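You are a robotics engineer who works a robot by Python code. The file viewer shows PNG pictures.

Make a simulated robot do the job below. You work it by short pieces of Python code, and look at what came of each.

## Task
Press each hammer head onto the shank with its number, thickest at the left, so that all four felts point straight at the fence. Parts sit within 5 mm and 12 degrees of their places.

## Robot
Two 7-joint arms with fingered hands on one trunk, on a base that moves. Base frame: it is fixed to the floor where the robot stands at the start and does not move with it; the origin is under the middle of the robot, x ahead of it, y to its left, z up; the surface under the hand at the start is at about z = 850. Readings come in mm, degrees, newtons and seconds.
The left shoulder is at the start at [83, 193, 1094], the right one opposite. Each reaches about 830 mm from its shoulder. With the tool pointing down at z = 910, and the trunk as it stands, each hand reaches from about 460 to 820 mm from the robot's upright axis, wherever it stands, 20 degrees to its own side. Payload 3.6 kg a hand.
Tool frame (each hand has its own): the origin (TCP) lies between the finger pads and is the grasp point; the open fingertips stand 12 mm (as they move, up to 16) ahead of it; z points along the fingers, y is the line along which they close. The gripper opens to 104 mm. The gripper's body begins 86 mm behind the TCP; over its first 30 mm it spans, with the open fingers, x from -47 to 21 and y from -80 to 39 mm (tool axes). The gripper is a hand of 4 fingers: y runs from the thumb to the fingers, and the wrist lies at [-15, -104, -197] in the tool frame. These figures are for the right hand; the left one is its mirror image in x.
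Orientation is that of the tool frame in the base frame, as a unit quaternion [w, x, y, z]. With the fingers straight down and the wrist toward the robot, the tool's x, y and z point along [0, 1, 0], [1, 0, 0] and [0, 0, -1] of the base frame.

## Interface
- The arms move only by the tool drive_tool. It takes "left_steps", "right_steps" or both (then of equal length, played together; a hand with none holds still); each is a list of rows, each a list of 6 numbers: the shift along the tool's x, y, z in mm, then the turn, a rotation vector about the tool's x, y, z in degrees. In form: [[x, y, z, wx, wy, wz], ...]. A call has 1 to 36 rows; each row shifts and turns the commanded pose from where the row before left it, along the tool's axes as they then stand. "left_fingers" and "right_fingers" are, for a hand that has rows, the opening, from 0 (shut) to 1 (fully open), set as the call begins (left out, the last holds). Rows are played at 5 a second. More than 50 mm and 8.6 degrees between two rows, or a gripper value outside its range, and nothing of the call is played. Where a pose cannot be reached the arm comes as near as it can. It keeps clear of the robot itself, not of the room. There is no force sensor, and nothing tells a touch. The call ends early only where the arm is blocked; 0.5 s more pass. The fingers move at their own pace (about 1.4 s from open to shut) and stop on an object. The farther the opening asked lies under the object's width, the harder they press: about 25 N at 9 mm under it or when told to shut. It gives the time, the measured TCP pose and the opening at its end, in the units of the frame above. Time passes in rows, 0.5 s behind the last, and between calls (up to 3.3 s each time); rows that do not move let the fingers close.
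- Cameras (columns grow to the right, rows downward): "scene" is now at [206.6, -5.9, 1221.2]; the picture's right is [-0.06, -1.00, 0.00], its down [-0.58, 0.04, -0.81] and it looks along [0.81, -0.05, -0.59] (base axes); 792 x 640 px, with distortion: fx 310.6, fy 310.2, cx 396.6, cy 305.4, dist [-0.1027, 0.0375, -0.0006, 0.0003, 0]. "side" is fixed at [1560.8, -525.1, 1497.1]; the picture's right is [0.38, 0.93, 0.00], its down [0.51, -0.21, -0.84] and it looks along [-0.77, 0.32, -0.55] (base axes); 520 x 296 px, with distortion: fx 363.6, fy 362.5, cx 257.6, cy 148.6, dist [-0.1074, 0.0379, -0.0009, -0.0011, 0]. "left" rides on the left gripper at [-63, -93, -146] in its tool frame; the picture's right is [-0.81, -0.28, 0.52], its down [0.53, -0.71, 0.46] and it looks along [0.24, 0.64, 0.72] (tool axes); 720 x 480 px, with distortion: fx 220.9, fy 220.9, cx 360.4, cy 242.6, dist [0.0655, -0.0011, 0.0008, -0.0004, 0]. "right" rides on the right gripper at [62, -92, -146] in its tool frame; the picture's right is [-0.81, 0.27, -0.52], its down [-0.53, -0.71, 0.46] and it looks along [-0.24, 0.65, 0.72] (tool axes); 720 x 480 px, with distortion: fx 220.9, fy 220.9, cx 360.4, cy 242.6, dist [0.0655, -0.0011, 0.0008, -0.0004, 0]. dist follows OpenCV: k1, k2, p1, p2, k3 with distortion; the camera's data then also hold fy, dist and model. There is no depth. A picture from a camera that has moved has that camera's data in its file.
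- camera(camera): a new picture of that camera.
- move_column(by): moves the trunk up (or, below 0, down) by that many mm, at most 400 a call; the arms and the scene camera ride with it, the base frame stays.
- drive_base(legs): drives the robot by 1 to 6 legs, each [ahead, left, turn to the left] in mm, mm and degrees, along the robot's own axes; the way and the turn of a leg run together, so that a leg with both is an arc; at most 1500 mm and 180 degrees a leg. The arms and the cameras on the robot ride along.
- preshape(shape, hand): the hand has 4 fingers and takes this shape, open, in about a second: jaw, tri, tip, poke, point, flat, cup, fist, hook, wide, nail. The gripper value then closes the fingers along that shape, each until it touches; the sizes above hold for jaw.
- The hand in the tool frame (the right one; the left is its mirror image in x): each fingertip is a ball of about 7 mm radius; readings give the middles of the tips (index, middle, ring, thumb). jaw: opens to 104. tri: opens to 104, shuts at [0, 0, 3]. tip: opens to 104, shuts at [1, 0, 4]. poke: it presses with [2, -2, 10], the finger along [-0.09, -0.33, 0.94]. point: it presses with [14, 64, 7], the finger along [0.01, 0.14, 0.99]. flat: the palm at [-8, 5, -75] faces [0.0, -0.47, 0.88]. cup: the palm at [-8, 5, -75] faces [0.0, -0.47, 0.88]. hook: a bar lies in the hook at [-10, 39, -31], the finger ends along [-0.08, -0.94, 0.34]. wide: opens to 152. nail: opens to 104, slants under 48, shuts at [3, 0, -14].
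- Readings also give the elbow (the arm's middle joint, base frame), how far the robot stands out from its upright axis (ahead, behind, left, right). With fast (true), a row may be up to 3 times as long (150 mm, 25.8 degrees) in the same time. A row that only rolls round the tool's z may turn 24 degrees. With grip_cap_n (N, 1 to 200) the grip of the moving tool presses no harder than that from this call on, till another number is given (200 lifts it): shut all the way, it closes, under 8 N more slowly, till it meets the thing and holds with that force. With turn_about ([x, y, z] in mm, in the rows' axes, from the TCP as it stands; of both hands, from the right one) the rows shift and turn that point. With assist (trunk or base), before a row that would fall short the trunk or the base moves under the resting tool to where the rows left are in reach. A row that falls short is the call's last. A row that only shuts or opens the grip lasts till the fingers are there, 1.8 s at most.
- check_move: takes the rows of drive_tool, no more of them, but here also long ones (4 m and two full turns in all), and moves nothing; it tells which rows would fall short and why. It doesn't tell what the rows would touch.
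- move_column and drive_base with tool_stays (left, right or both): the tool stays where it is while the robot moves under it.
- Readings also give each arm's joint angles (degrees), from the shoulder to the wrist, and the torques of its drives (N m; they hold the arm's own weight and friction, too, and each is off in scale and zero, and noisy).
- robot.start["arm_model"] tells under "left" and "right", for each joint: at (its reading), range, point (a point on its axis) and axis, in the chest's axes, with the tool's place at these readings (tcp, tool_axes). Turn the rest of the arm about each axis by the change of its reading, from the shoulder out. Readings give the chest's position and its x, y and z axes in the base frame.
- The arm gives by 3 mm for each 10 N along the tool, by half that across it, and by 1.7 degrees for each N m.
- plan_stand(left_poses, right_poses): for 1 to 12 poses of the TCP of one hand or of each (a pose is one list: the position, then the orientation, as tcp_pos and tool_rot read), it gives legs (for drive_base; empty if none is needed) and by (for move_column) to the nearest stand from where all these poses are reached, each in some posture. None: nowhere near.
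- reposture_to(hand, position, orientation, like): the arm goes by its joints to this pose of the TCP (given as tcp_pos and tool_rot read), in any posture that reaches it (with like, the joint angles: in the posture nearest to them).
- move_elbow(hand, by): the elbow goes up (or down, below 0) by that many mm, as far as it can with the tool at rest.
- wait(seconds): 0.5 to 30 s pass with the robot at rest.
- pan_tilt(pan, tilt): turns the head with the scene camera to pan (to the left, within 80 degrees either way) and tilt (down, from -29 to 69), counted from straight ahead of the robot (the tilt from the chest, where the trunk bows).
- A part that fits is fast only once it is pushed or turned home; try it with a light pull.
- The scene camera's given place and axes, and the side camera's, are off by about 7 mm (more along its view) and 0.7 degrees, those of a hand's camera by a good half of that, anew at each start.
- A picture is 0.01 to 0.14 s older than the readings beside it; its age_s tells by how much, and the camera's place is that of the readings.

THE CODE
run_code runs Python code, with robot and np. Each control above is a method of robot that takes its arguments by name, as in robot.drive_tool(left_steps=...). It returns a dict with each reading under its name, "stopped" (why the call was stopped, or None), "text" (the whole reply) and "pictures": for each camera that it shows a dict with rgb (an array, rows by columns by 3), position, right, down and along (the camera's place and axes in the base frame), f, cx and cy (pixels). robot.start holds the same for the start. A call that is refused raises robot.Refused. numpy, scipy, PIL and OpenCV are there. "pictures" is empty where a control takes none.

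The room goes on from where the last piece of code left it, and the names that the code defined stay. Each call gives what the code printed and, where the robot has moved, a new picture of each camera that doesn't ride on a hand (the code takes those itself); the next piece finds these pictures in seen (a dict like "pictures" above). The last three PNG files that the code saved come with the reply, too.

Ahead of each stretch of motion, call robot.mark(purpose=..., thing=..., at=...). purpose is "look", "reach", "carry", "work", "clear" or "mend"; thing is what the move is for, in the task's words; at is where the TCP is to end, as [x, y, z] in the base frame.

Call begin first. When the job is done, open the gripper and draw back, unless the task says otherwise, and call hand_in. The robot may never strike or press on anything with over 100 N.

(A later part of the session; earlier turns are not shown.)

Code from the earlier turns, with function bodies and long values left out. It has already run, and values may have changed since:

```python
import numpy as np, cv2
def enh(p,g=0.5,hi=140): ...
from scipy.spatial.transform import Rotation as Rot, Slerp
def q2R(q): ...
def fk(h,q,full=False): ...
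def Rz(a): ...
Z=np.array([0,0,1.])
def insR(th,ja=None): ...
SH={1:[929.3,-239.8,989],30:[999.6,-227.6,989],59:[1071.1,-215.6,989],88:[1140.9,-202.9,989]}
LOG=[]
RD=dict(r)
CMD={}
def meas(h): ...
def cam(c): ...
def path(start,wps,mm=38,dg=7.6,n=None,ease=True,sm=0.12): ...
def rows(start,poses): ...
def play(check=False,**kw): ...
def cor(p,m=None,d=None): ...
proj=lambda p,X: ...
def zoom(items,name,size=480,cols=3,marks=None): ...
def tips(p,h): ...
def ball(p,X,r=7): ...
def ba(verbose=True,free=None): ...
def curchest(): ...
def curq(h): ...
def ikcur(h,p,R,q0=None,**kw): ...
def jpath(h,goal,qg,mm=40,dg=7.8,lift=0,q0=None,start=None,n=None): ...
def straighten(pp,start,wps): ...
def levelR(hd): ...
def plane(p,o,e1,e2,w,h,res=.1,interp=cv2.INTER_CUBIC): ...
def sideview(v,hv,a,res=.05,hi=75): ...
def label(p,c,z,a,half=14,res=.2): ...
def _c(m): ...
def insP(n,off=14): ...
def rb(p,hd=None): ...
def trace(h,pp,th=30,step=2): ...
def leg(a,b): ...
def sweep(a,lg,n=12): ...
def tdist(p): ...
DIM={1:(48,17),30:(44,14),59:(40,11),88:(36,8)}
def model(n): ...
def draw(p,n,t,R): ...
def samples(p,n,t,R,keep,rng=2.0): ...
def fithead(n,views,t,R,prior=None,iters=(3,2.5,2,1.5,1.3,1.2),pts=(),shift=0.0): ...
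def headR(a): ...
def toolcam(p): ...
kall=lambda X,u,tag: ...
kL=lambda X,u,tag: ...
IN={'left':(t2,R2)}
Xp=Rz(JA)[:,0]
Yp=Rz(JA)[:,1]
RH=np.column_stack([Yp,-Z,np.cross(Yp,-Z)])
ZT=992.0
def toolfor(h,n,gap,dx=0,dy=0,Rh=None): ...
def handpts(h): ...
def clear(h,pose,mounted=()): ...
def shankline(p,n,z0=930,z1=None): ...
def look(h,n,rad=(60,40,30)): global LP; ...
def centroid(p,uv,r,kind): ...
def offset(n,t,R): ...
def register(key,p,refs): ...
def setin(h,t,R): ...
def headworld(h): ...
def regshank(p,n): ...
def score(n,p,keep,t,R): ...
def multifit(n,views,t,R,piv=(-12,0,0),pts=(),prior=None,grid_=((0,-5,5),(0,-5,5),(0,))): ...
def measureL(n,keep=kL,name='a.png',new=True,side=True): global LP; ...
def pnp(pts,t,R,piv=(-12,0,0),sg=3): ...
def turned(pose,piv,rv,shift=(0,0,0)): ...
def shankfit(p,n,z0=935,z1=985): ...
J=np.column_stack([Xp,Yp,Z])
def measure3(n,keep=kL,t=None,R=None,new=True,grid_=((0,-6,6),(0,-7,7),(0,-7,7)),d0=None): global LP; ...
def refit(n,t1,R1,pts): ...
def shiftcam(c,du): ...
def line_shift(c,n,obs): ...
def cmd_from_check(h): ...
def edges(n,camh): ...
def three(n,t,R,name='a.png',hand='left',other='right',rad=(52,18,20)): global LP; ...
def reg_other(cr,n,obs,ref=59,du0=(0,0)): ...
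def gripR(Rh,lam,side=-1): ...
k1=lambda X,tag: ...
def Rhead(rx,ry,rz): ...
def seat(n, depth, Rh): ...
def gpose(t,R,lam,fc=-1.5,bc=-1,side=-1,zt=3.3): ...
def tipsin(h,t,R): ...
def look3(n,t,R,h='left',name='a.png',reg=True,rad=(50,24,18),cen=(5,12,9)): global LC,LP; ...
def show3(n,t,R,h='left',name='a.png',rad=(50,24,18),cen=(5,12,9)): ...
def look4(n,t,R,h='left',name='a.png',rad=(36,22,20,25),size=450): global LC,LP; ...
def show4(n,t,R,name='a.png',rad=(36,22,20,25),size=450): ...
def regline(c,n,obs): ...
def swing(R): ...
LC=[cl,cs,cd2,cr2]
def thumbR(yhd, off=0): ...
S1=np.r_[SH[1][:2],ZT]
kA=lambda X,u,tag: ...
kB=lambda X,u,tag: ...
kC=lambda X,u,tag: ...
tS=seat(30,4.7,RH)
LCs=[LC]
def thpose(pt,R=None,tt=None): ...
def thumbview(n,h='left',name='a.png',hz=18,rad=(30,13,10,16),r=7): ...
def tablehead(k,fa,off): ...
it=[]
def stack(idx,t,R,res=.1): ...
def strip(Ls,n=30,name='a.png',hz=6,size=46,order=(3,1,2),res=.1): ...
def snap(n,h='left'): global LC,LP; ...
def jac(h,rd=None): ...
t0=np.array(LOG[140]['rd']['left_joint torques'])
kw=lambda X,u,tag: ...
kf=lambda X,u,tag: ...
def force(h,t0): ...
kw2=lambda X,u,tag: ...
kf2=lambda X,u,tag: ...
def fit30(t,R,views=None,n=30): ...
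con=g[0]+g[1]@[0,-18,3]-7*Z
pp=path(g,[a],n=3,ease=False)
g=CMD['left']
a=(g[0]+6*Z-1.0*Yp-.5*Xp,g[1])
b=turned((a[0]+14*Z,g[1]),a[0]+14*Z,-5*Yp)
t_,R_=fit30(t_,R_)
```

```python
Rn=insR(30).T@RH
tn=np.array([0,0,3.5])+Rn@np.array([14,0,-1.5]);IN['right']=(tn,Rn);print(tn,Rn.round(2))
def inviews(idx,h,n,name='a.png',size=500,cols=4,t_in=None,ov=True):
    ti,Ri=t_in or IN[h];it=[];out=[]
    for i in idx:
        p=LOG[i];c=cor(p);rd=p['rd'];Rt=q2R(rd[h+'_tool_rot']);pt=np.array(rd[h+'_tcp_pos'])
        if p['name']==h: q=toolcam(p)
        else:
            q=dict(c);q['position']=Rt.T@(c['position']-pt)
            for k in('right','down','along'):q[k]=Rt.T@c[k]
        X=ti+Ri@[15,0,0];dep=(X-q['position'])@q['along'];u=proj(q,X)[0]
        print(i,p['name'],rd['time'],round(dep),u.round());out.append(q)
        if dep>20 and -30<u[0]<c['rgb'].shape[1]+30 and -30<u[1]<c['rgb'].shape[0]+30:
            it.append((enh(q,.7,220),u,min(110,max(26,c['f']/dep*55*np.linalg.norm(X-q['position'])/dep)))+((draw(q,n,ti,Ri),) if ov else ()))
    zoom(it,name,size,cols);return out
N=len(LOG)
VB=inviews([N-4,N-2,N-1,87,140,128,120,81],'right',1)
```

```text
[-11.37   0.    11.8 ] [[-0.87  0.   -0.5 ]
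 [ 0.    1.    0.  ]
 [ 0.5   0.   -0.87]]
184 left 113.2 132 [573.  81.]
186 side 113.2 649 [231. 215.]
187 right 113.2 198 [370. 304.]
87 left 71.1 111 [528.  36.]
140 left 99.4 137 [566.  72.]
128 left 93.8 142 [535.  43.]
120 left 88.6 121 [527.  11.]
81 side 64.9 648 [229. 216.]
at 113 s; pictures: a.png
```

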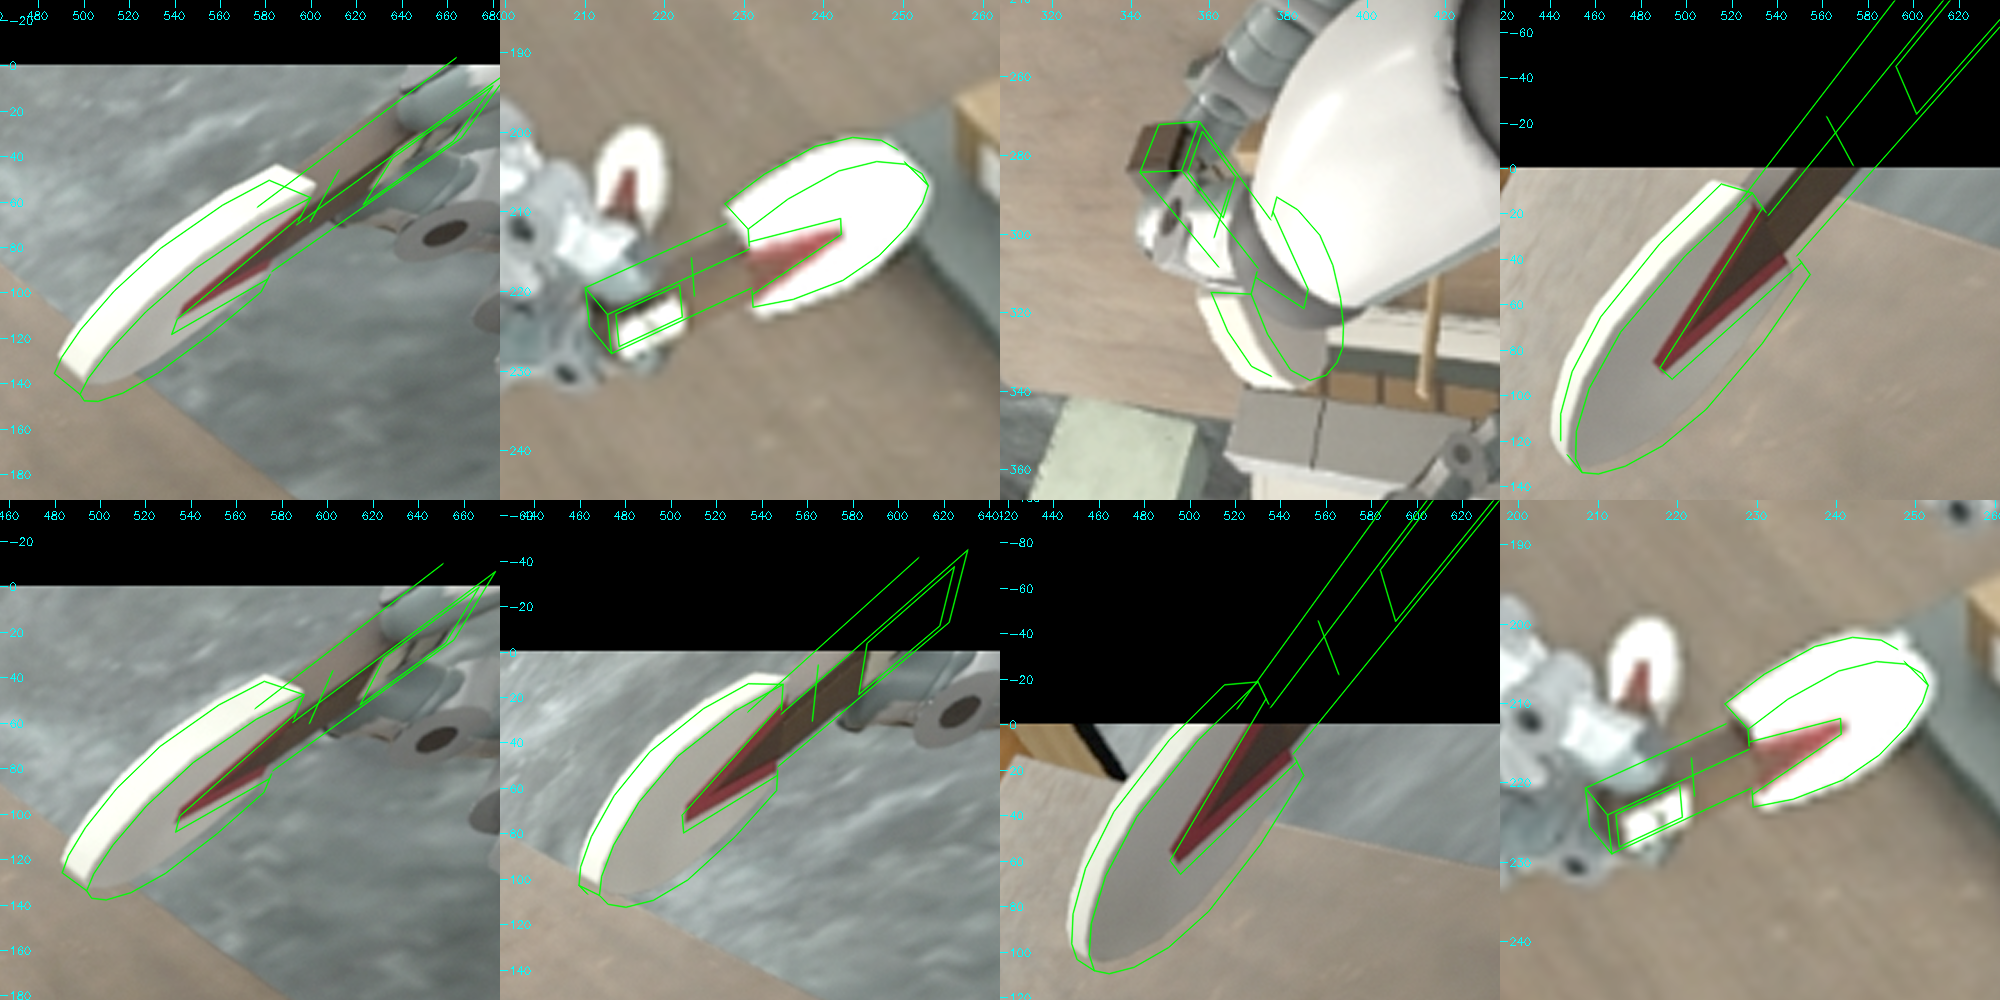

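```python
def inimg(q,m=3): 
    H,W=q['rgb'].shape[:2];return lambda u: m<u[0]<W-m and m<u[1]<H-m
kR=lambda X,u,tag: (tag in('wood','woodfar') and X[0]<-20) or (tag in('felt','feltfar') and X[1]<-8 and u[1]>314 and u[0]<380 and u[1]>318+ (u[0]-365)*.75)
def kLv(q):
    ok=inimg(q);return lambda X,u,tag: ok(u) and X[0]>-4 and tag!='label' and not (tag=='felt' and X[1]>3)
kS=lambda X,u,tag: X[0]>-6 or X[1]>2
# start the oblique views at their own offsets
vs=[(VB[2],kR),(shiftcam(VB[0],(2,-4)),kLv(VB[0])),(shiftcam(VB[3],(-2,-2)),kLv(VB[3])),(VB[4],kLv(VB[4])),(VB[5],kLv(VB[5])),(VB[1],kS),(VB[7],kS)]
t1,R1=fithead(1,vs,tn+np.array([.8,0,0]),Rn,iters=(4,3,2.5,2,1.5),shift=1.5)
print(t1,np.degrees(Rot.from_matrix(Rn.T@R1).as_rotvec()))
print('tips in head',((np.array(RD['right_fingertips'])-t1)@R1).round(1))
_=inviews([N-4,N-2,N-1,87,140,128,120,81],'right',1,t_in=(t1,R1))
zoom([(enh(VB[2],.7,220),(358,290),28),(enh(VB[2],.7,220),(358,290),28,draw(VB[2],1,t1,R1))],'b.png',800,2)
```

```text
fit n [67, 350, 373, 343, 326, 89, 95] rms 0.53 sd [0.1  0.08 0.09 0.13 0.09 0.09] shift [-0.   -0.    1.46  4.87  2.59  5.64  1.13  4.19  3.5   2.22 -0.34  0.59
  0.3  -0.44]
[-9.27 -1.13 14.22] [-3.73  0.23 -2.52]
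tips in head [[-15.2  11.5   4.4]
 [-36.   -6.7  63.1]
 [-26.3  -9.2  77.3]
 [-13.5  -9.8   4.2]]
184 left 113.2 132 [571.  75.]
186 side 113.2 645 [231. 215.]
187 right 113.2 199 [366. 306.]
87 left 71.1 111 [524.  30.]
140 left 99.4 137 [563.  66.]
128 left 93.8 143 [532.  39.]
120 left 88.6 122 [522.   7.]
81 side 64.9 645 [230. 216.]
at 113 s; pictures: a.png, b.png
```

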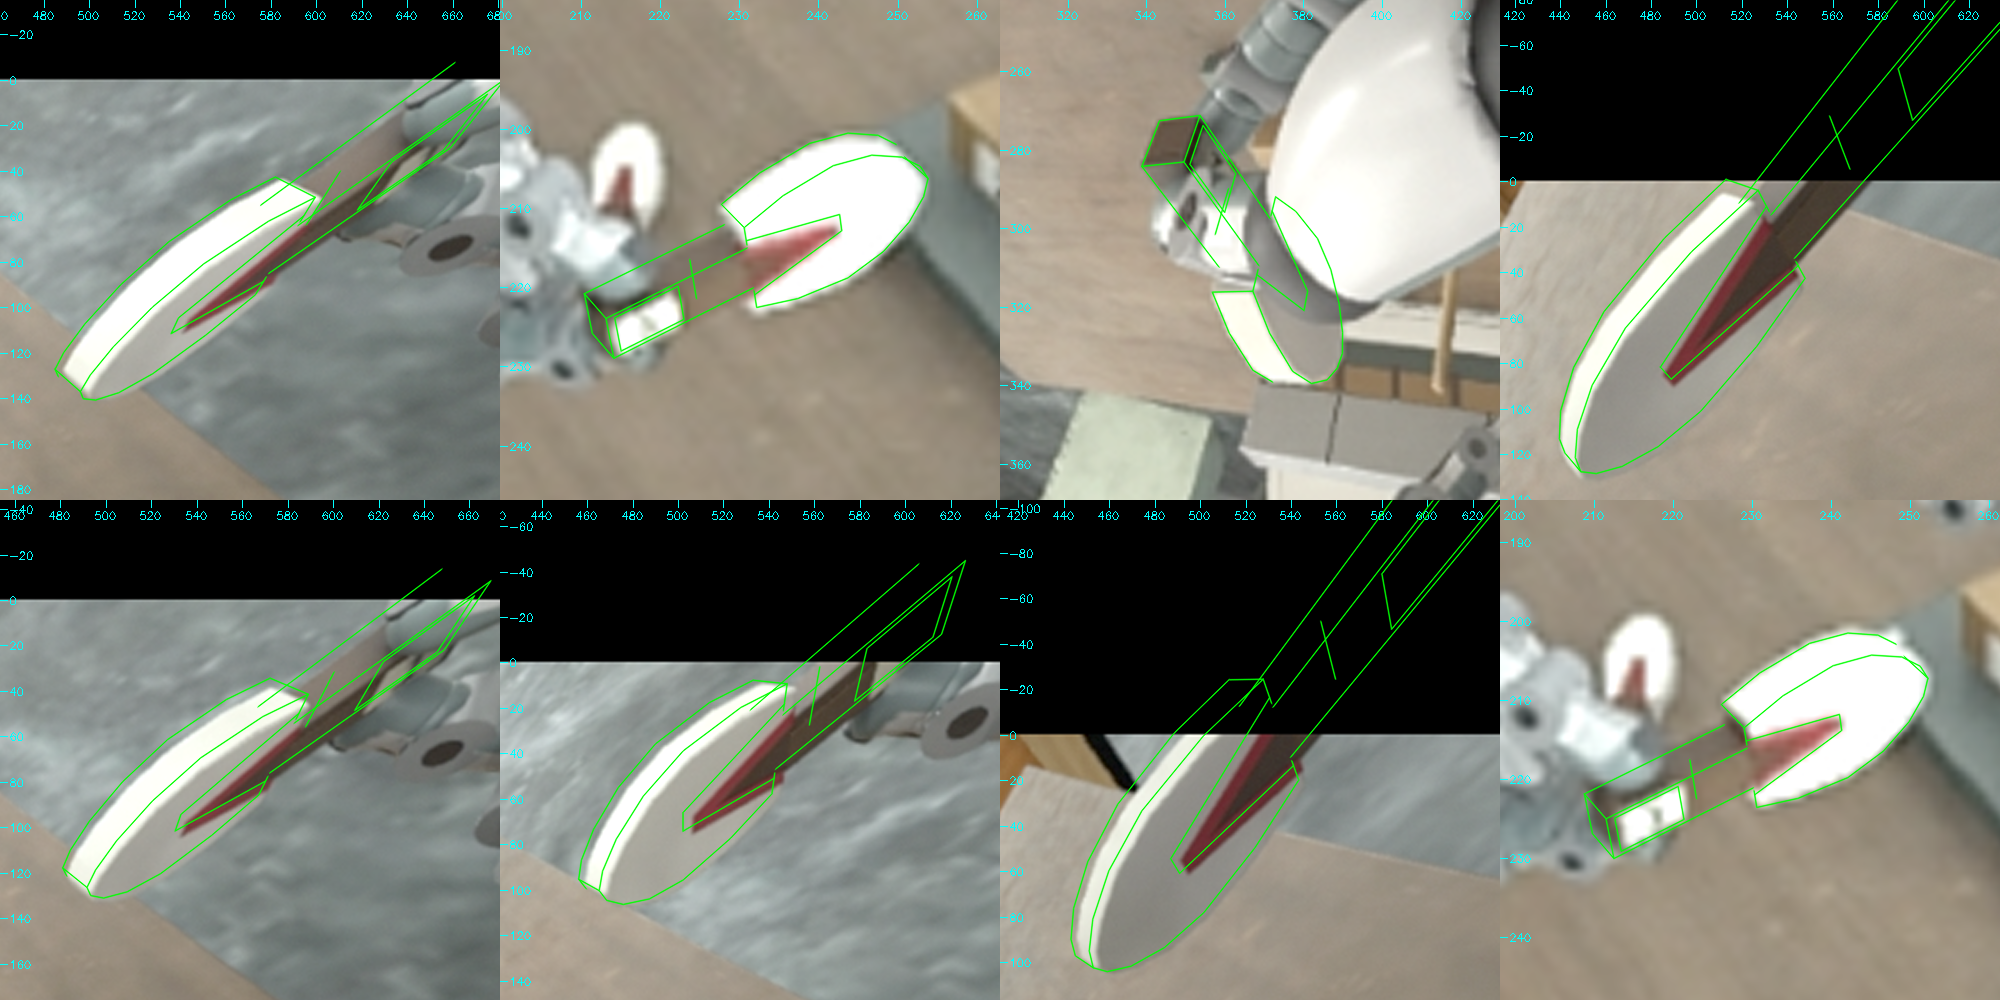

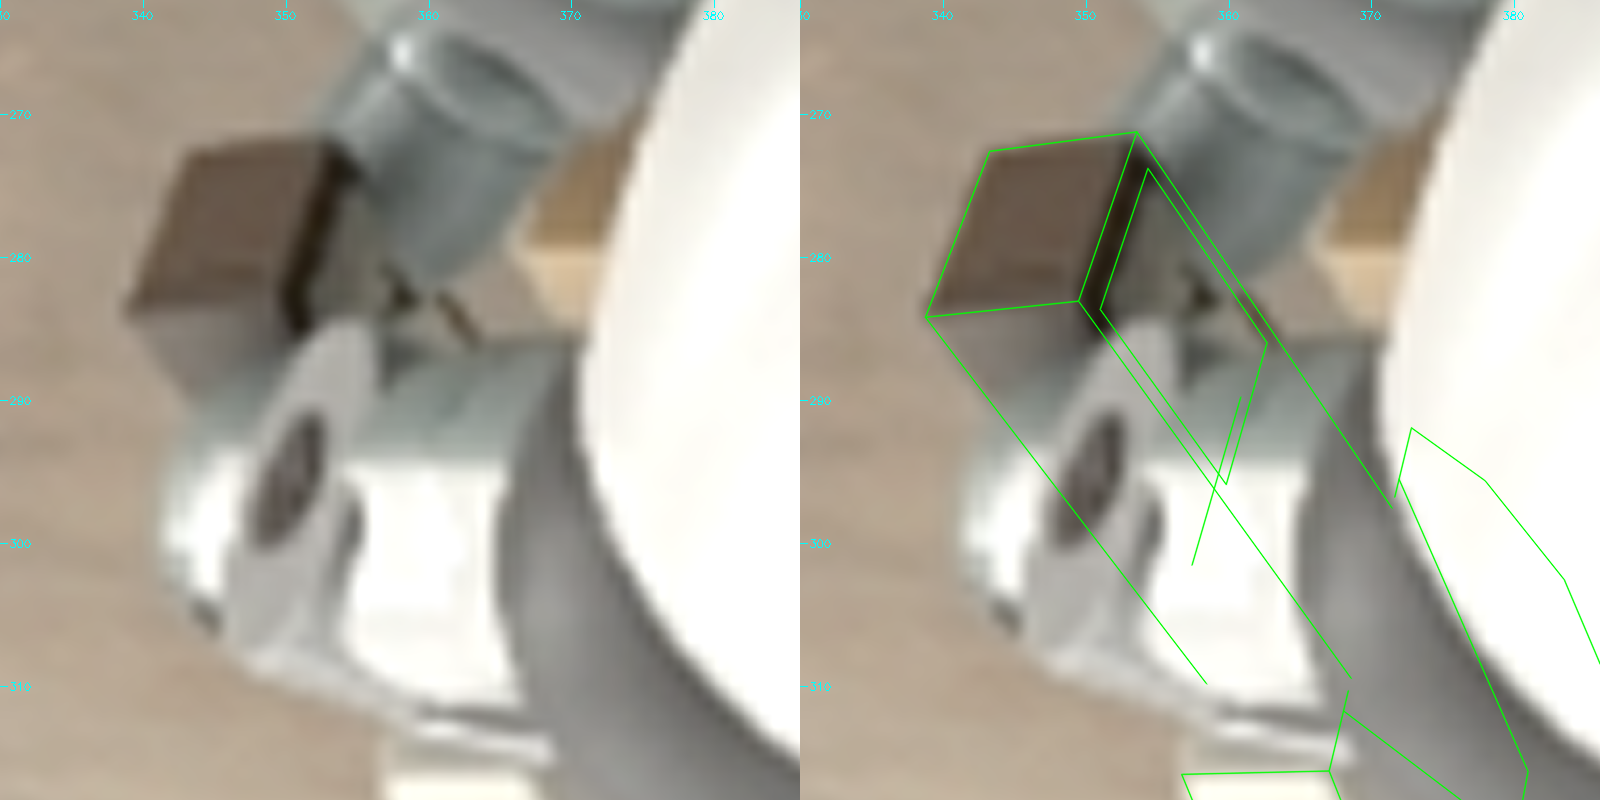

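```python
IN['right']=(t1-R1@np.array([0,0,-0.8]),R1)
print('tips in head',((np.array(RD['right_fingertips'])-IN['right'][0])@IN['right'][1]).round(1)[[0,3]])
def segd(a,b,c,d,n=14):
    A=a+np.linspace(0,1,n)[:,None]*(b-a);B=c+np.linspace(0,1,n)[:,None]*(d-c);return np.linalg.norm(A[:,None]-B[None],axis=2).min()
def caps(h,pose,q,gap=10,shape='tri',ch=None):
    cp,cR=ch or curchest();P=fk(h,q,True)[2]@cR.T+cp;p,R=pose;s=1 if h=='left' else -1;T=lambda v:p+R@(np.array(v,float)*[s,1,1]);o=gap/2
    C={'upper':(P[1],P[3],55),'fore':(P[3],P[3]*.3+P[5]*.7,58),'wrist':(P[5],P[5],48),'neck':(T([15,-104,-197]),T([10,-55,-135]),33),
       'palmA':(T([-8,-45,-125]),T([-8,30,-78]),15),'palmB':(T([28,-45,-125]),T([28,30,-78]),15),'cam':(T([-63,-93,-146]),T([-50,-95,-160]),18),
       'thenar':(T([0,-27,-92]),T([0,-30-.6*o,-56]),15),'thumb':(T([0,-30-.6*o,-52]),T([0,-7.5-o,2.5]),8)}
    xs=(-9,9) if shape=='tri' else (-1,)
    for i,x in enumerate(xs):
        C['f%da'%i]=(T([x,32,-78]),T([x,25+o*.8,-32]),9);C['f%db'%i]=(T([x,25+o*.8,-32]),T([x,7.5+o,4]),7.5)
    for i,x in enumerate((25,) if shape=='tri' else (9,25)):
        C['c%da'%i]=(T([x,30,-80]),T([x,14,-46]),9);C['c%db'%i]=(T([x,14,-46]),T([x,-7,-56]),9)
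    return C
def armgap(CL,CR,k=3):
    o=sorted((round(segd(a[0],a[1],b[0],b[1])-a[2]-b[2]),i,j) for i,a in CL.items() for j,b in CR.items());return o[:k]
def headR(hd):
    f=Rz(hd)[:,0];return np.column_stack([f,-Z,np.cross(f,-Z)])
def toolof(h,t,R):
    ti,Ri=IN[h];Rt=R@Ri.T;return t-Rt@ti,Rt
for hd in (120,135,150):
  for lam in (0,-10):
    for P_ in ((1020,-360,1035),(1060,-390,1035)):
        t=np.array(P_,float);R=headR(hd);pr=toolof('right',t,R);pl=gpose(t,R,lam,fc=-2.0,bc=-1.5,zt=3.6)
        qr,er,mr,_=ikcur('right',*pr);ql,el,ml,_=ikcur('left',*pl)
        print(hd,lam,P_,'R',qr.round(0),round(er),round(mr),'L',ql.round(0),round(el),round(ml),armgap(caps('left',pl,ql,24),caps('right',pr,qr,8,'tip'),4))
```

```text
tips in head [[-15.2  11.5   3.6]
 [-13.5  -9.8   3.4]]
120 0 (1020, -360, 1035) R [141.  22. -92. 123.  58. -95. -79.] 0 20 L [131.  28. -72. 100.  76. -83.  42.] 0 32 [(4, 'thumb', 'thumb'), (9, 'thumb', 'f0b'), (10, 'f0b', 'thumb'), (12, 'f0b', 'f0b')]
120 0 (1060, -390, 1035) R [139.  32. -90. 130.  57. -95. -83.] 0 14 L [133.  21. -73.  97.  74. -83.  46.] 0 32 [(4, 'thumb', 'thumb'), (9, 'thumb', 'f0b'), (10, 'f0b', 'thumb'), (12, 'f0b', 'f0b')]
120 -10 (1020, -360, 1035) R [141.  22. -92. 123.  58. -95. -79.] 0 20 L [127.  31. -67.  99.  81. -79.  41.] 0 36 [(5, 'thumb', 'thumb'), (9, 'thumb', 'f0b'), (10, 'f0b', 'thumb'), (13, 'f0b', 'f0b')]
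120 -10 (1060, -390, 1035) R [139.  32. -90. 130.  57. -95. -83.] 0 14 L [128.  24. -69.  96.  78. -79.  46.] 0 36 [(5, 'thumb', 'thumb'), (9, 'thumb', 'f0b'), (10, 'f0b', 'thumb'), (13, 'f0b', 'f0b')]
135 0 (1020, -360, 1035) R [133.  32. -84. 129.  55. -87. -98.] 0 15 L [136.  26. -77. 101.  72. -87.  59.] 0 28 [(4, 'thumb', 'thumb'), (9, 'thumb', 'f0b'), (10, 'f0b', 'thumb'), (12, 'f0b', 'f0b')]
135 0 (1060, -390, 1035) R [ 130.   42.  -81.  134.   56.  -85. -103.] 0 10 L [137.  18. -78.  97.  72. -88.  63.] 0 27 [(4, 'thumb', 'thumb'), (9, 'thumb', 'f0b'), (10, 'f0b', 'thumb'), (12, 'f0b', 'f0b')]
135 -10 (1020, -360, 1035) R [133.  32. -84. 129.  55. -87. -98.] 0 15 L [131.  31. -72. 103.  74. -82.  60.] 0 33 [(5, 'thumb', 'thumb'), (9, 'thumb', 'f0b'), (10, 'f0b', 'thumb'), (13, 'f0b', 'f0b')]
135 -10 (1060, -390, 1035) R [ 130.   42.  -81.  134.   56.  -85. -103.] 0 10 L [132.  23. -73. 100.  73. -83.  65.] 0 32 [(5, 'thumb', 'thumb'), (9, 'thumb', 'f0b'), (10, 'f0b', 'thumb'), (13, 'f0b', 'f0b')]
150 0 (1020, -360, 1035) R [ 127.   41.  -78.  129.   59.  -74. -118.] 0 15 L [140.  23. -82. 100.  72. -92.  75.] 0 23 [(4, 'thumb', 'thumb'), (9, 'thumb', 'f0b'), (10, 'f0b', 'thumb'), (12, 'f0b', 'f0b')]
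150 0 (1060, -390, 1035) R [ 124.   52.  -75.  133.   62.  -72. -124.] 0 11 L [142.  15. -84.  95.  72. -93.  79.] 0 22 [(4, 'thumb', 'thumb'), (9, 'thumb', 'f0b'), (10, 'f0b', 'thumb'), (12, 'f0b', 'f0b')]
150 -10 (1020, -360, 1035) R [ 127.   41.  -78.  129.   59.  -74. -118.] 0 15 L [135.  28. -77. 104.  71. -88.  78.] 0 27 [(5, 'thumb', 'thumb'), (9, 'thumb', 'f0b'), (10, 'f0b', 'thumb'), (13, 'f0b', 'f0b')]
150 -10 (1060, -390, 1035) R [ 124.   52.  -75.  133.   62.  -72. -124.] 0 11 L [137.  20. -79. 100.  70. -88.  83.] 0 27 [(5, 'thumb', 'thumb'), (9, 'thumb', 'f0b'), (10, 'f0b', 'thumb'), (13, 'f0b', 'f0b')]
at 113 s; pictures: none, as the robot has not moved
```

```python
def biggap(CL,CR,k=3):
    sm=('thumb','f0b','f1b','f0a','f1a')
    o=sorted((round(segd(a[0],a[1],b[0],b[1])-a[2]-b[2]),i,j) for i,a in CL.items() for j,b in CR.items() if not(i in sm and j in sm));return o[:k]
for hd in (103,112,120,130,140):
  for lam in (0,-10):
    for P_ in ((1030,-355,1035),):
        t=np.array(P_,float);R=headR(hd);pr=toolof('right',t,R);pl=gpose(t,R,lam,fc=-2.0,bc=-1.5,zt=3.6)
        qr,er,mr,_=ikcur('right',*pr);ql,el,ml,_=ikcur('left',*pl)
        pre=(pl[0]-pl[1][:,2]*25,pl[1])
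        PL=path(CMD['left'],[(CMD['left'][0]+55*Z,CMD['left'][1]),(pre[0]+25*Z,pre[1]),pre,pl],n=16);PR=path(CMD['right'],[pr],n=10)+[pr]*6
        txt=robot.check_move(left_steps=rows(CMD['left'],PL),right_steps=rows(CMD['right'],PR))['text']
        print(hd,lam,biggap(caps('left',pl,ql,24),caps('right',pr,qr,8,'tip'),4),[l[:170] for l in txt.split('\n') if 'fingertips' not in l])
```

```text
103 0 [(16, 'cam', 'fore'), (19, 'thenar', 'thenar'), (21, 'thenar', 'thumb'), (22, 'thumb', 'thenar')] ['every row is in reach']
103 -10 [(28, 'thenar', 'thenar'), (28, 'thenar', 'thumb'), (28, 'thumb', 'c1a'), (28, 'thumb', 'c1b')] ['every row is in reach']
112 0 [(19, 'thenar', 'thenar'), (21, 'thenar', 'thumb'), (22, 'thumb', 'thenar'), (27, 'cam', 'fore')] ['every row is in reach']
112 -10 [(28, 'thenar', 'thenar'), (28, 'thenar', 'thumb'), (28, 'thumb', 'c1a'), (28, 'thumb', 'c1b')] ['every row is in reach']
120 0 [(19, 'thenar', 'thenar'), (21, 'thenar', 'thumb'), (22, 'thumb', 'thenar'), (28, 'thumb', 'c0a')] ['every row is in reach']
120 -10 [(28, 'thenar', 'thenar'), (28, 'thenar', 'thumb'), (28, 'thumb', 'c1a'), (28, 'thumb', 'c1b')] ['every row is in reach']
130 0 [(19, 'thenar', 'thenar'), (21, 'thenar', 'thumb'), (22, 'thumb', 'thenar'), (28, 'thumb', 'c0a')] ['every row is in reach']
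130 -10 [(28, 'thenar', 'thenar'), (28, 'thenar', 'thumb'), (28, 'thumb', 'c1a'), (28, 'thumb', 'c1b')] ['every row is in reach']
140 0 [(19, 'thenar', 'thenar'), (21, 'thenar', 'thumb'), (22, 'thumb', 'thenar'), (28, 'thumb', 'c0a')] ['every row is in reach']
140 -10 [(28, 'thenar', 'thenar'), (28, 'thenar', 'thumb'), (28, 'thumb', 'c1a'), (28, 'thumb', 'c1b')] ['every row is in reach']
at 113 s; pictures: scene, side
```

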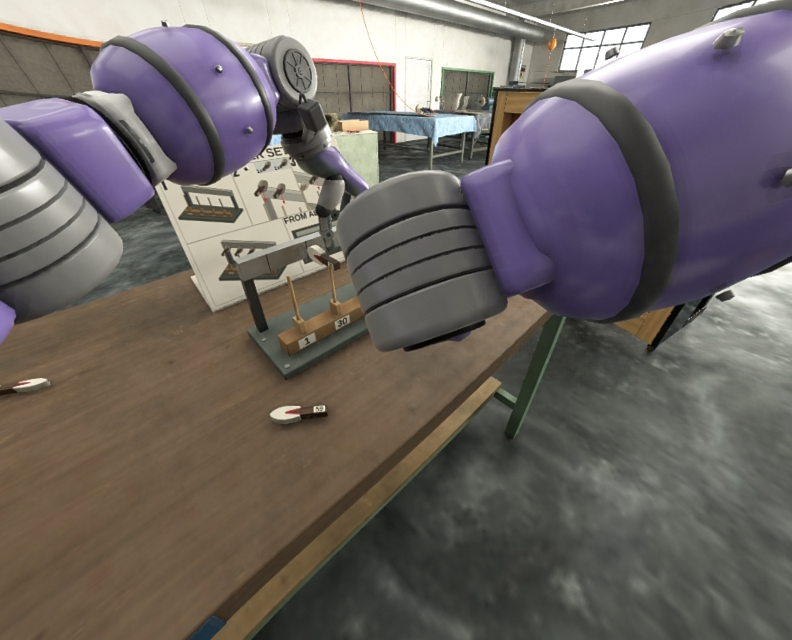

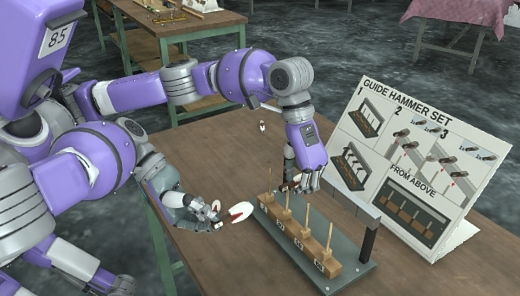

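```python
def headcaps(n,t,R):
    L,w=DIM[n];T=lambda v:t+R@np.array(v,float)
    return {'wood':(T([-20,0,0]),T([12,0,0]),7),'feltU':(T([17,-w+6,0]),T([12+L-14,-w+7,0]),7),'feltD':(T([17,w-6,0]),T([12+L-14,w-7,0]),7),'felt':(T([17,0,0]),T([12+L-6,0,0]),7)}
def sweepcheck(PL,PR,gl=24,gr=8,sl='tri',sr='tip',held=None,mounted=(30,)):
    ql,qr=curq('left'),curq('right')
    for a,b in zip(PL,PR):
        ql,el,ml,_=ikcur('left',*a,ql,it=20);qr,er,mr,_=ikcur('right',*b,qr,it=20)
        CL,CR=caps('left',a,ql,gl,sl),caps('right',b,qr,gr,sr);s='L%s R%s e%d/%d m%d/%d arms %s'%(a[0].round(0),b[0].round(0),el,er,ml,mr,armgap(CL,CR,1))
        env={}
        for n in SH:
            env['s%d'%n]=(np.r_[SH[n][:2],880],np.r_[SH[n][:2],ZT-3],3)
            if n in mounted: env.update({'%d%s'%(n,k):v for k,v in headcaps(n,seat(n,9.5,RH),RH).items()})
        env['fence']=(S1+84*Yp-45*Xp-4*Z,S1+84*Yp+255*Xp-4*Z,17)
        s+=' env %s %s'%(armgap(CL,env,1),armgap(CR,env,1))
        if held:
            h,n=held;p,Rt=a if h=='left' else b;H=headcaps(n,p+Rt@IN[h][0],Rt@IN[h][1]);s+=' head %s %s'%(armgap(CR if h=='left' else CL,H,1),armgap(env,H,1))
        print(s)
tH=np.array([1035,-355,1035.]);RHo=headR(118)
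pr=toolof('right',tH,RHo);pl=gpose(tH,RHo,-3,fc=-1.8,bc=-1.5,zt=3.6);pre=(pl[0]-pl[1][:,2]*20,pl[1])
g=CMD['left']
w1=(g[0]+38*Z-12*Yp,turned(g,g[0],-6*Yp+2*Z)[1]);w2=(pre[0]+26*Z+22*Yp,turned(pre,pre[0],2*Yp-2*Z)[1])
PL=path(g,[w1,w2,pre],mm=22,dg=6);PR=path(CMD['right'],[pr],n=len(PL)-3);PR+=[pr]*3
sweepcheck(PL,PR,held=('right',1))
play(left=PL,right=PR,check=True)
```

```text
L[1035. -234. 1023.] R[1094. -418. 1035.] e0/0 m29/13 arms [(133, 'fore', 'wrist')] env [(22, 'thumb', '30feltU')] [(170, 'c1a', '30wood')] head [(99, 'f0a', 'felt')] [(116, '30wood', 'felt')]
L[1036. -243. 1042.] R[1081. -408. 1035.] e0/0 m28/15 arms [(137, 'fore', 'wrist')] env [(39, 'thumb', '30wood')] [(159, 'f0b', '30wood')] head [(79, 'f0b', 'felt')] [(100, '30wood', 'felt')]
L[1035. -257. 1055.] R[1068. -397. 1035.] e0/0 m29/16 arms [(119, 'f0b', 'thumb')] env [(52, 'thumb', '30wood')] [(144, 'f0b', '30wood')] head [(56, 'f0b', 'felt')] [(85, '30wood', 'felt')]
L[1034. -277. 1063.] R[1055. -387. 1035.] e0/0 m29/17 arms [(90, 'f0b', 'thumb')] env [(64, 'f1b', '30wood')] [(130, 'f0b', '30wood')] head [(35, 'thumb', 'felt')] [(72, '30wood', 'felt')]
L[1033. -297. 1071.] R[1042. -376. 1035.] e0/0 m30/19 arms [(63, 'f0b', 'thumb')] env [(75, 'f1b', '30wood')] [(116, 'f0b', '30wood')] head [(15, 'thumb', 'feltU')] [(62, '30wood', 'felt')]
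L[1032. -316. 1079.] R[1036. -372. 1035.] e0/0 m30/20 arms [(43, 'thumb', 'thumb')] env [(89, 'f1b', '30wood')] [(111, 'f0b', '30wood')] head [(17, 'thumb', 'feltU')] [(58, '30wood', 'felt')]
L[1032. -334. 1079.] R[1036. -372. 1035.] e0/0 m30/20 arms [(30, 'thumb', 'thumb')] env [(98, 'f1b', '30wood')] [(111, 'f0b', '30wood')] head [(18, 'thumb', 'feltU')] [(58, '30wood', 'felt')]
L[1034. -349. 1067.] R[1036. -372. 1035.] e0/0 m32/20 arms [(12, 'thumb', 'thumb')] env [(100, 'f1b', '30wood')] [(111, 'f0b', '30wood')] head [(13, 'f1b', 'feltU')] [(58, '30wood', 'felt')]
L[1035. -355. 1060.] R[1036. -372. 1035.] e0/0 m32/20 arms [(4, 'thumb', 'thumb')] env [(100, 'f1b', '30wood')] [(111, 'f0b', '30wood')] head [(9, 'f1b', 'feltU')] [(58, '30wood', 'felt')]
every row is in reach
left fingertips at the last pose, as now bent (base frame): [[1053.0, -356.0, 1057.0], [1045.0, -340.0, 1056.0], [1014.0, -335.0, 1115.0], [1018.0, -365.0, 1058.0]]
right fingertips at the last pose, as now bent (base frame): [[1038.0, -370.0, 1024.0], [997.0, -417.0, 1042.0], [980.0, -415.0, 1045.0], [1038.0, -370.0, 1045.0]]
at 113 s; pictures: scene, side
```

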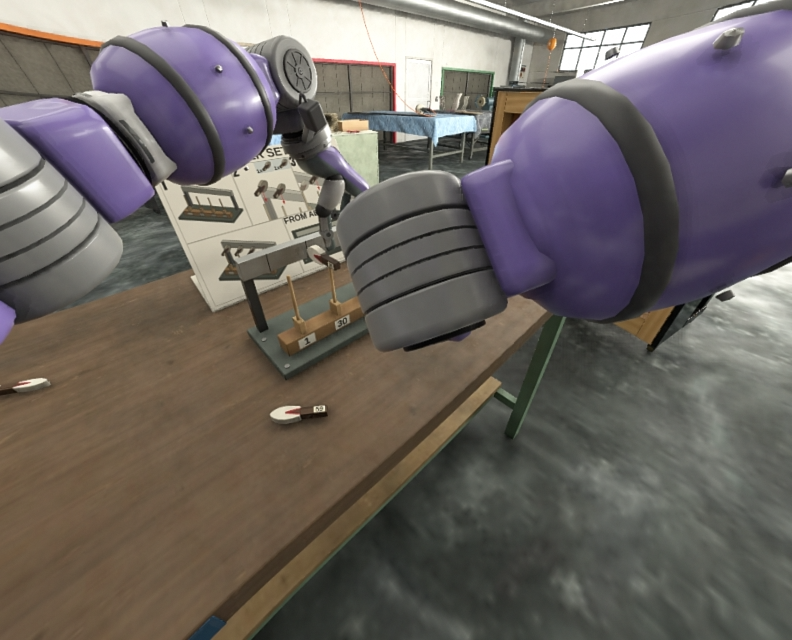

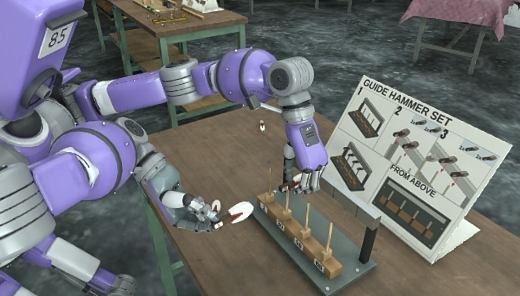

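```python
pl=gpose(tH,RHo,-3,fc=-0.8,bc=-1.5,zt=3.6);pre=(pl[0]-pl[1][:,2]*17+6*RHo[:,0],pl[1])
w2=(pre[0]+27*Z+20*Yp,turned(pre,pre[0],2*Yp-2*Z)[1])
PL=path(g,[w1,w2,pre],mm=19,dg=6);PR=path(CMD['right'],[pr],n=len(PL)-3);PR+=[pr]*3
robot.mark(purpose='reach',thing='hammer head 1',at=[float(x) for x in pre[0]])
r=play(left=PL,right=PR,left_fingers=.24)
def snapall():
    global LP,LC
    LP=[cam('left'),cam('scene'),cam('side'),cam('right')];LC=[cor(p) for p in LP];LCs.append(LC)
def measured_head(h):
    p,R=meas(h);return p+R@IN[h][0],R@IN[h][1]
def showhead(n,t,R,name='a.png',mm=45,size=480,h=None,cen=8):
    it=[]
    for c in LC:
        X=t+R@[cen,0,0];dep=(X-c['position'])@c['along']
        it.append((enh(c,.7,215),proj(c,X)[0],min(120,max(16,c['f']/dep*mm))))
    ex=lambda c:[ball(c,x) for x in tips(LP[0],h)[[0,1,3]]] if h else []
    zoom(it+[(a,b,c,draw(a,n,t,R)+ex(a)) for a,b,c in it],name,size,4)
snapall();tw,Rw=measured_head('right');print(tipsin('left',tw,Rw).round(1));showhead(1,tw,Rw,h='left')
```

```text
t 115.6 rows 10 stopped None chest [783.1, -779.2, 1103.6]
left tcp [1032.1 -348.9 1057.6] err [0.05 0.56 0.53] ang 0.57 gap 27.4 q [142.0, 30.0, -86.0, 95.0, 88.0, -69.0, 38.0] elbow [642.5, -368.7, 1185.3] tips [-8.1, 20.0, 3.9] [0.2, -21.2, 1.8] tq [13.18, -1.82, 4.48, -1.79, -0.22, 1.04, -0.08]
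right tcp [1035.4 -371.9 1035.6] err [-0.68 -0.27  0.57] ang 0.28 gap 7.7 q [150.0, 21.0, -104.0, 122.0, 62.0, -86.0, -74.0] elbow [1167.0, -664.8, 1221.5] tips [1.6, 11.3, 3.7] [0.3, -10.0, 3.1] tq [11.71, 0.44, 5.98, -1.01, -0.87, -0.25, 0.11]
[[ -1.6 -18.6 -21.2]
 [ 14.8 -17.9 -20.4]
 [ 35.3 -76.    6.4]
 [  6.8 -20.1  20. ]]
at 116 s; pictures: scene, side, a.png
```

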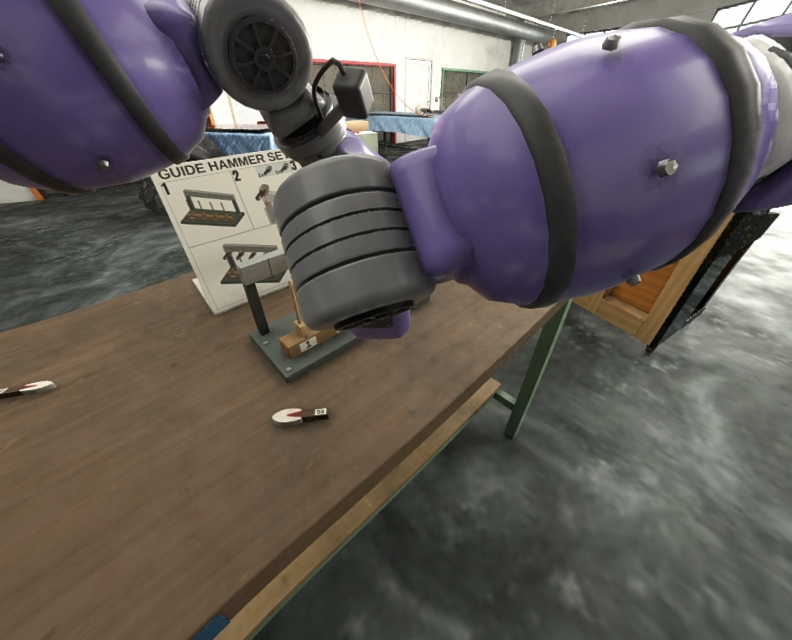

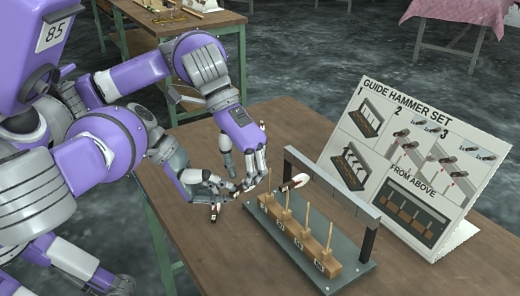

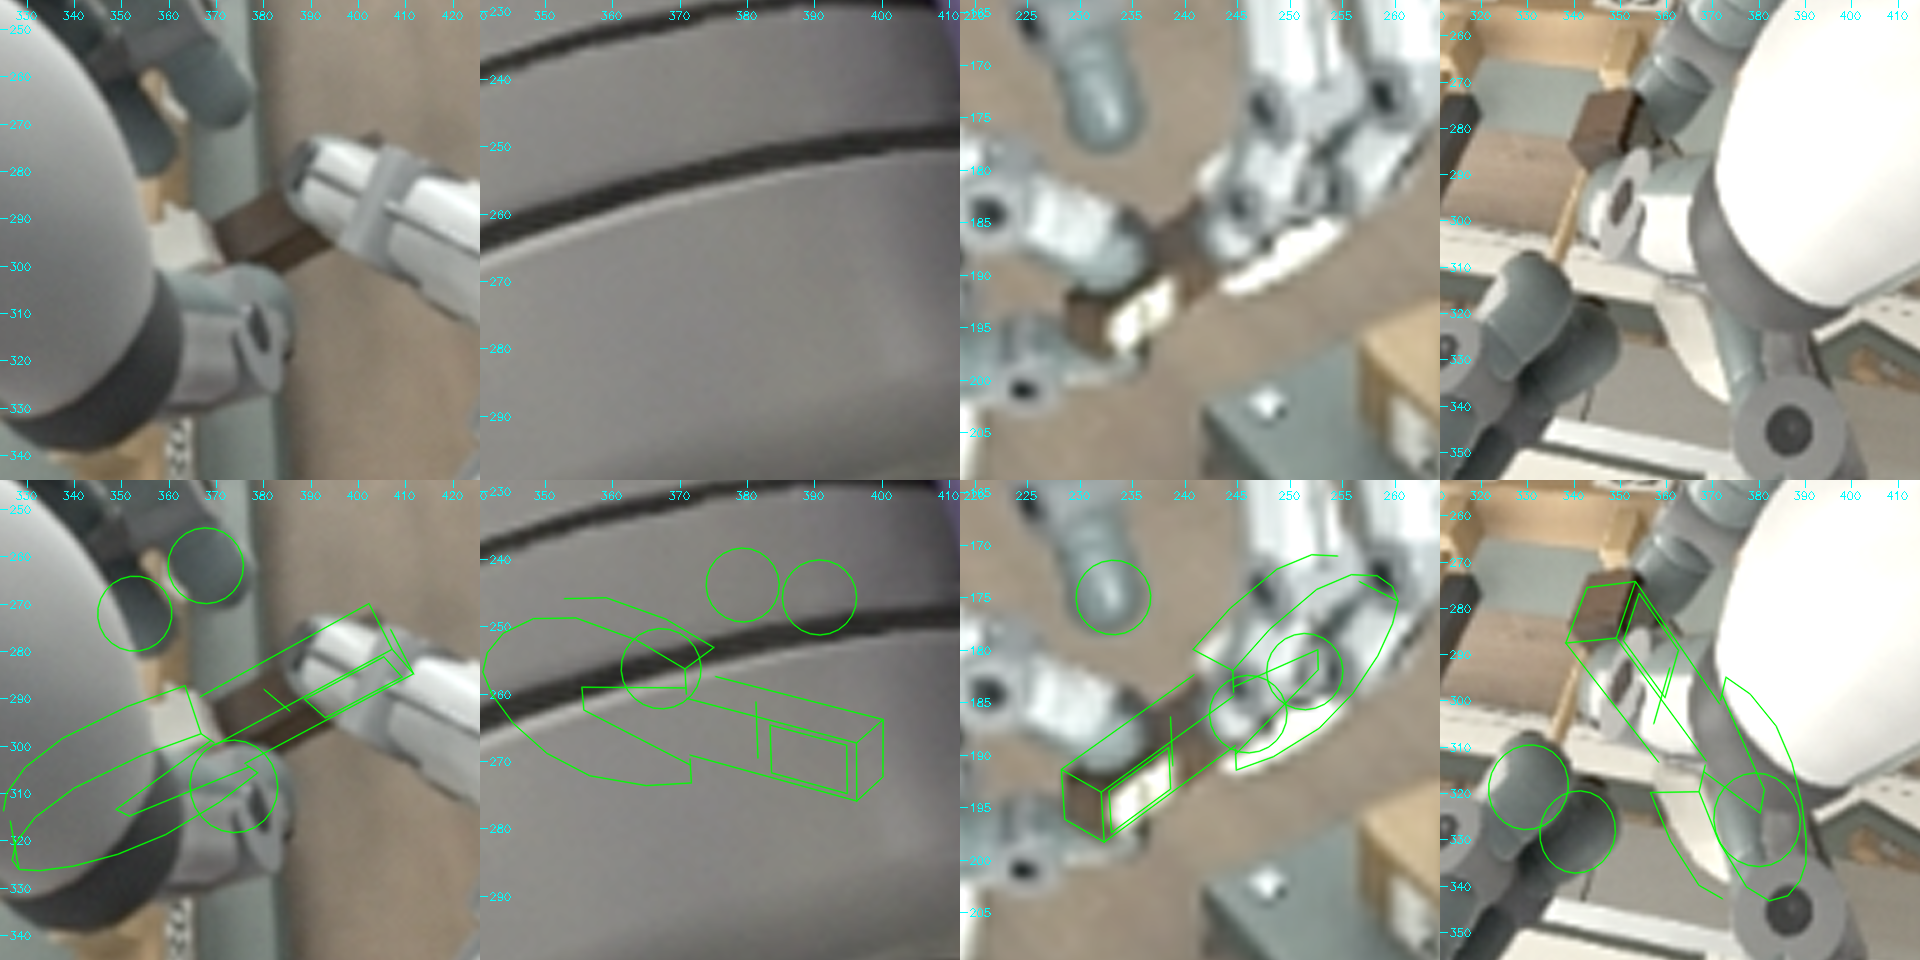

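```python
pl2=(pl[0]+.6*RHo[:,2]-.4*Z,pl[1]);g=CMD['left']
pp=path(g,[(pl2[0]+7*Z+1.2*RHo[:,0],pl[1]),pl2],n=4)
robot.mark(purpose='reach',thing='hammer head 1',at=[float(x) for x in pl2[0]])
r=play(left=pp)
snapall();tw,Rw=measured_head('right');print(tipsin('left',tw,Rw).round(1),RD['right_fingertips']);showhead(1,tw,Rw,h='left',mm=36,cen=0)
```

```text
t 116.7 rows 4 stopped None chest [783.3, -779.0, 1103.5]
left tcp [1032.6 -356.9 1039. ] err [-2.16 -1.08 -0.7 ] ang 0.50 gap 27.4 q [140.0, 30.0, -87.0, 97.0, 86.0, -68.0, 40.0] elbow [645.1, -369.8, 1178.3] tips [-8.1, 20.0, 3.9] [0.2, -21.2, 1.8] tq [13.0, -0.41, 4.93, -1.45, -0.25, 0.98, -0.06]
[[ -9.2  -0.4 -17.7]
 [  7.3   0.3 -16.9]
 [ 27.8 -57.7   9.8]
 [ -0.6  -1.8  23.5]] [[1.6, 11.3, 3.7], [-9.9, -2.1, -58.7], [-25.4, -4.1, -66.3], [0.3, -10.0, 3.1]]
at 117 s; pictures: scene, side, a.png
```

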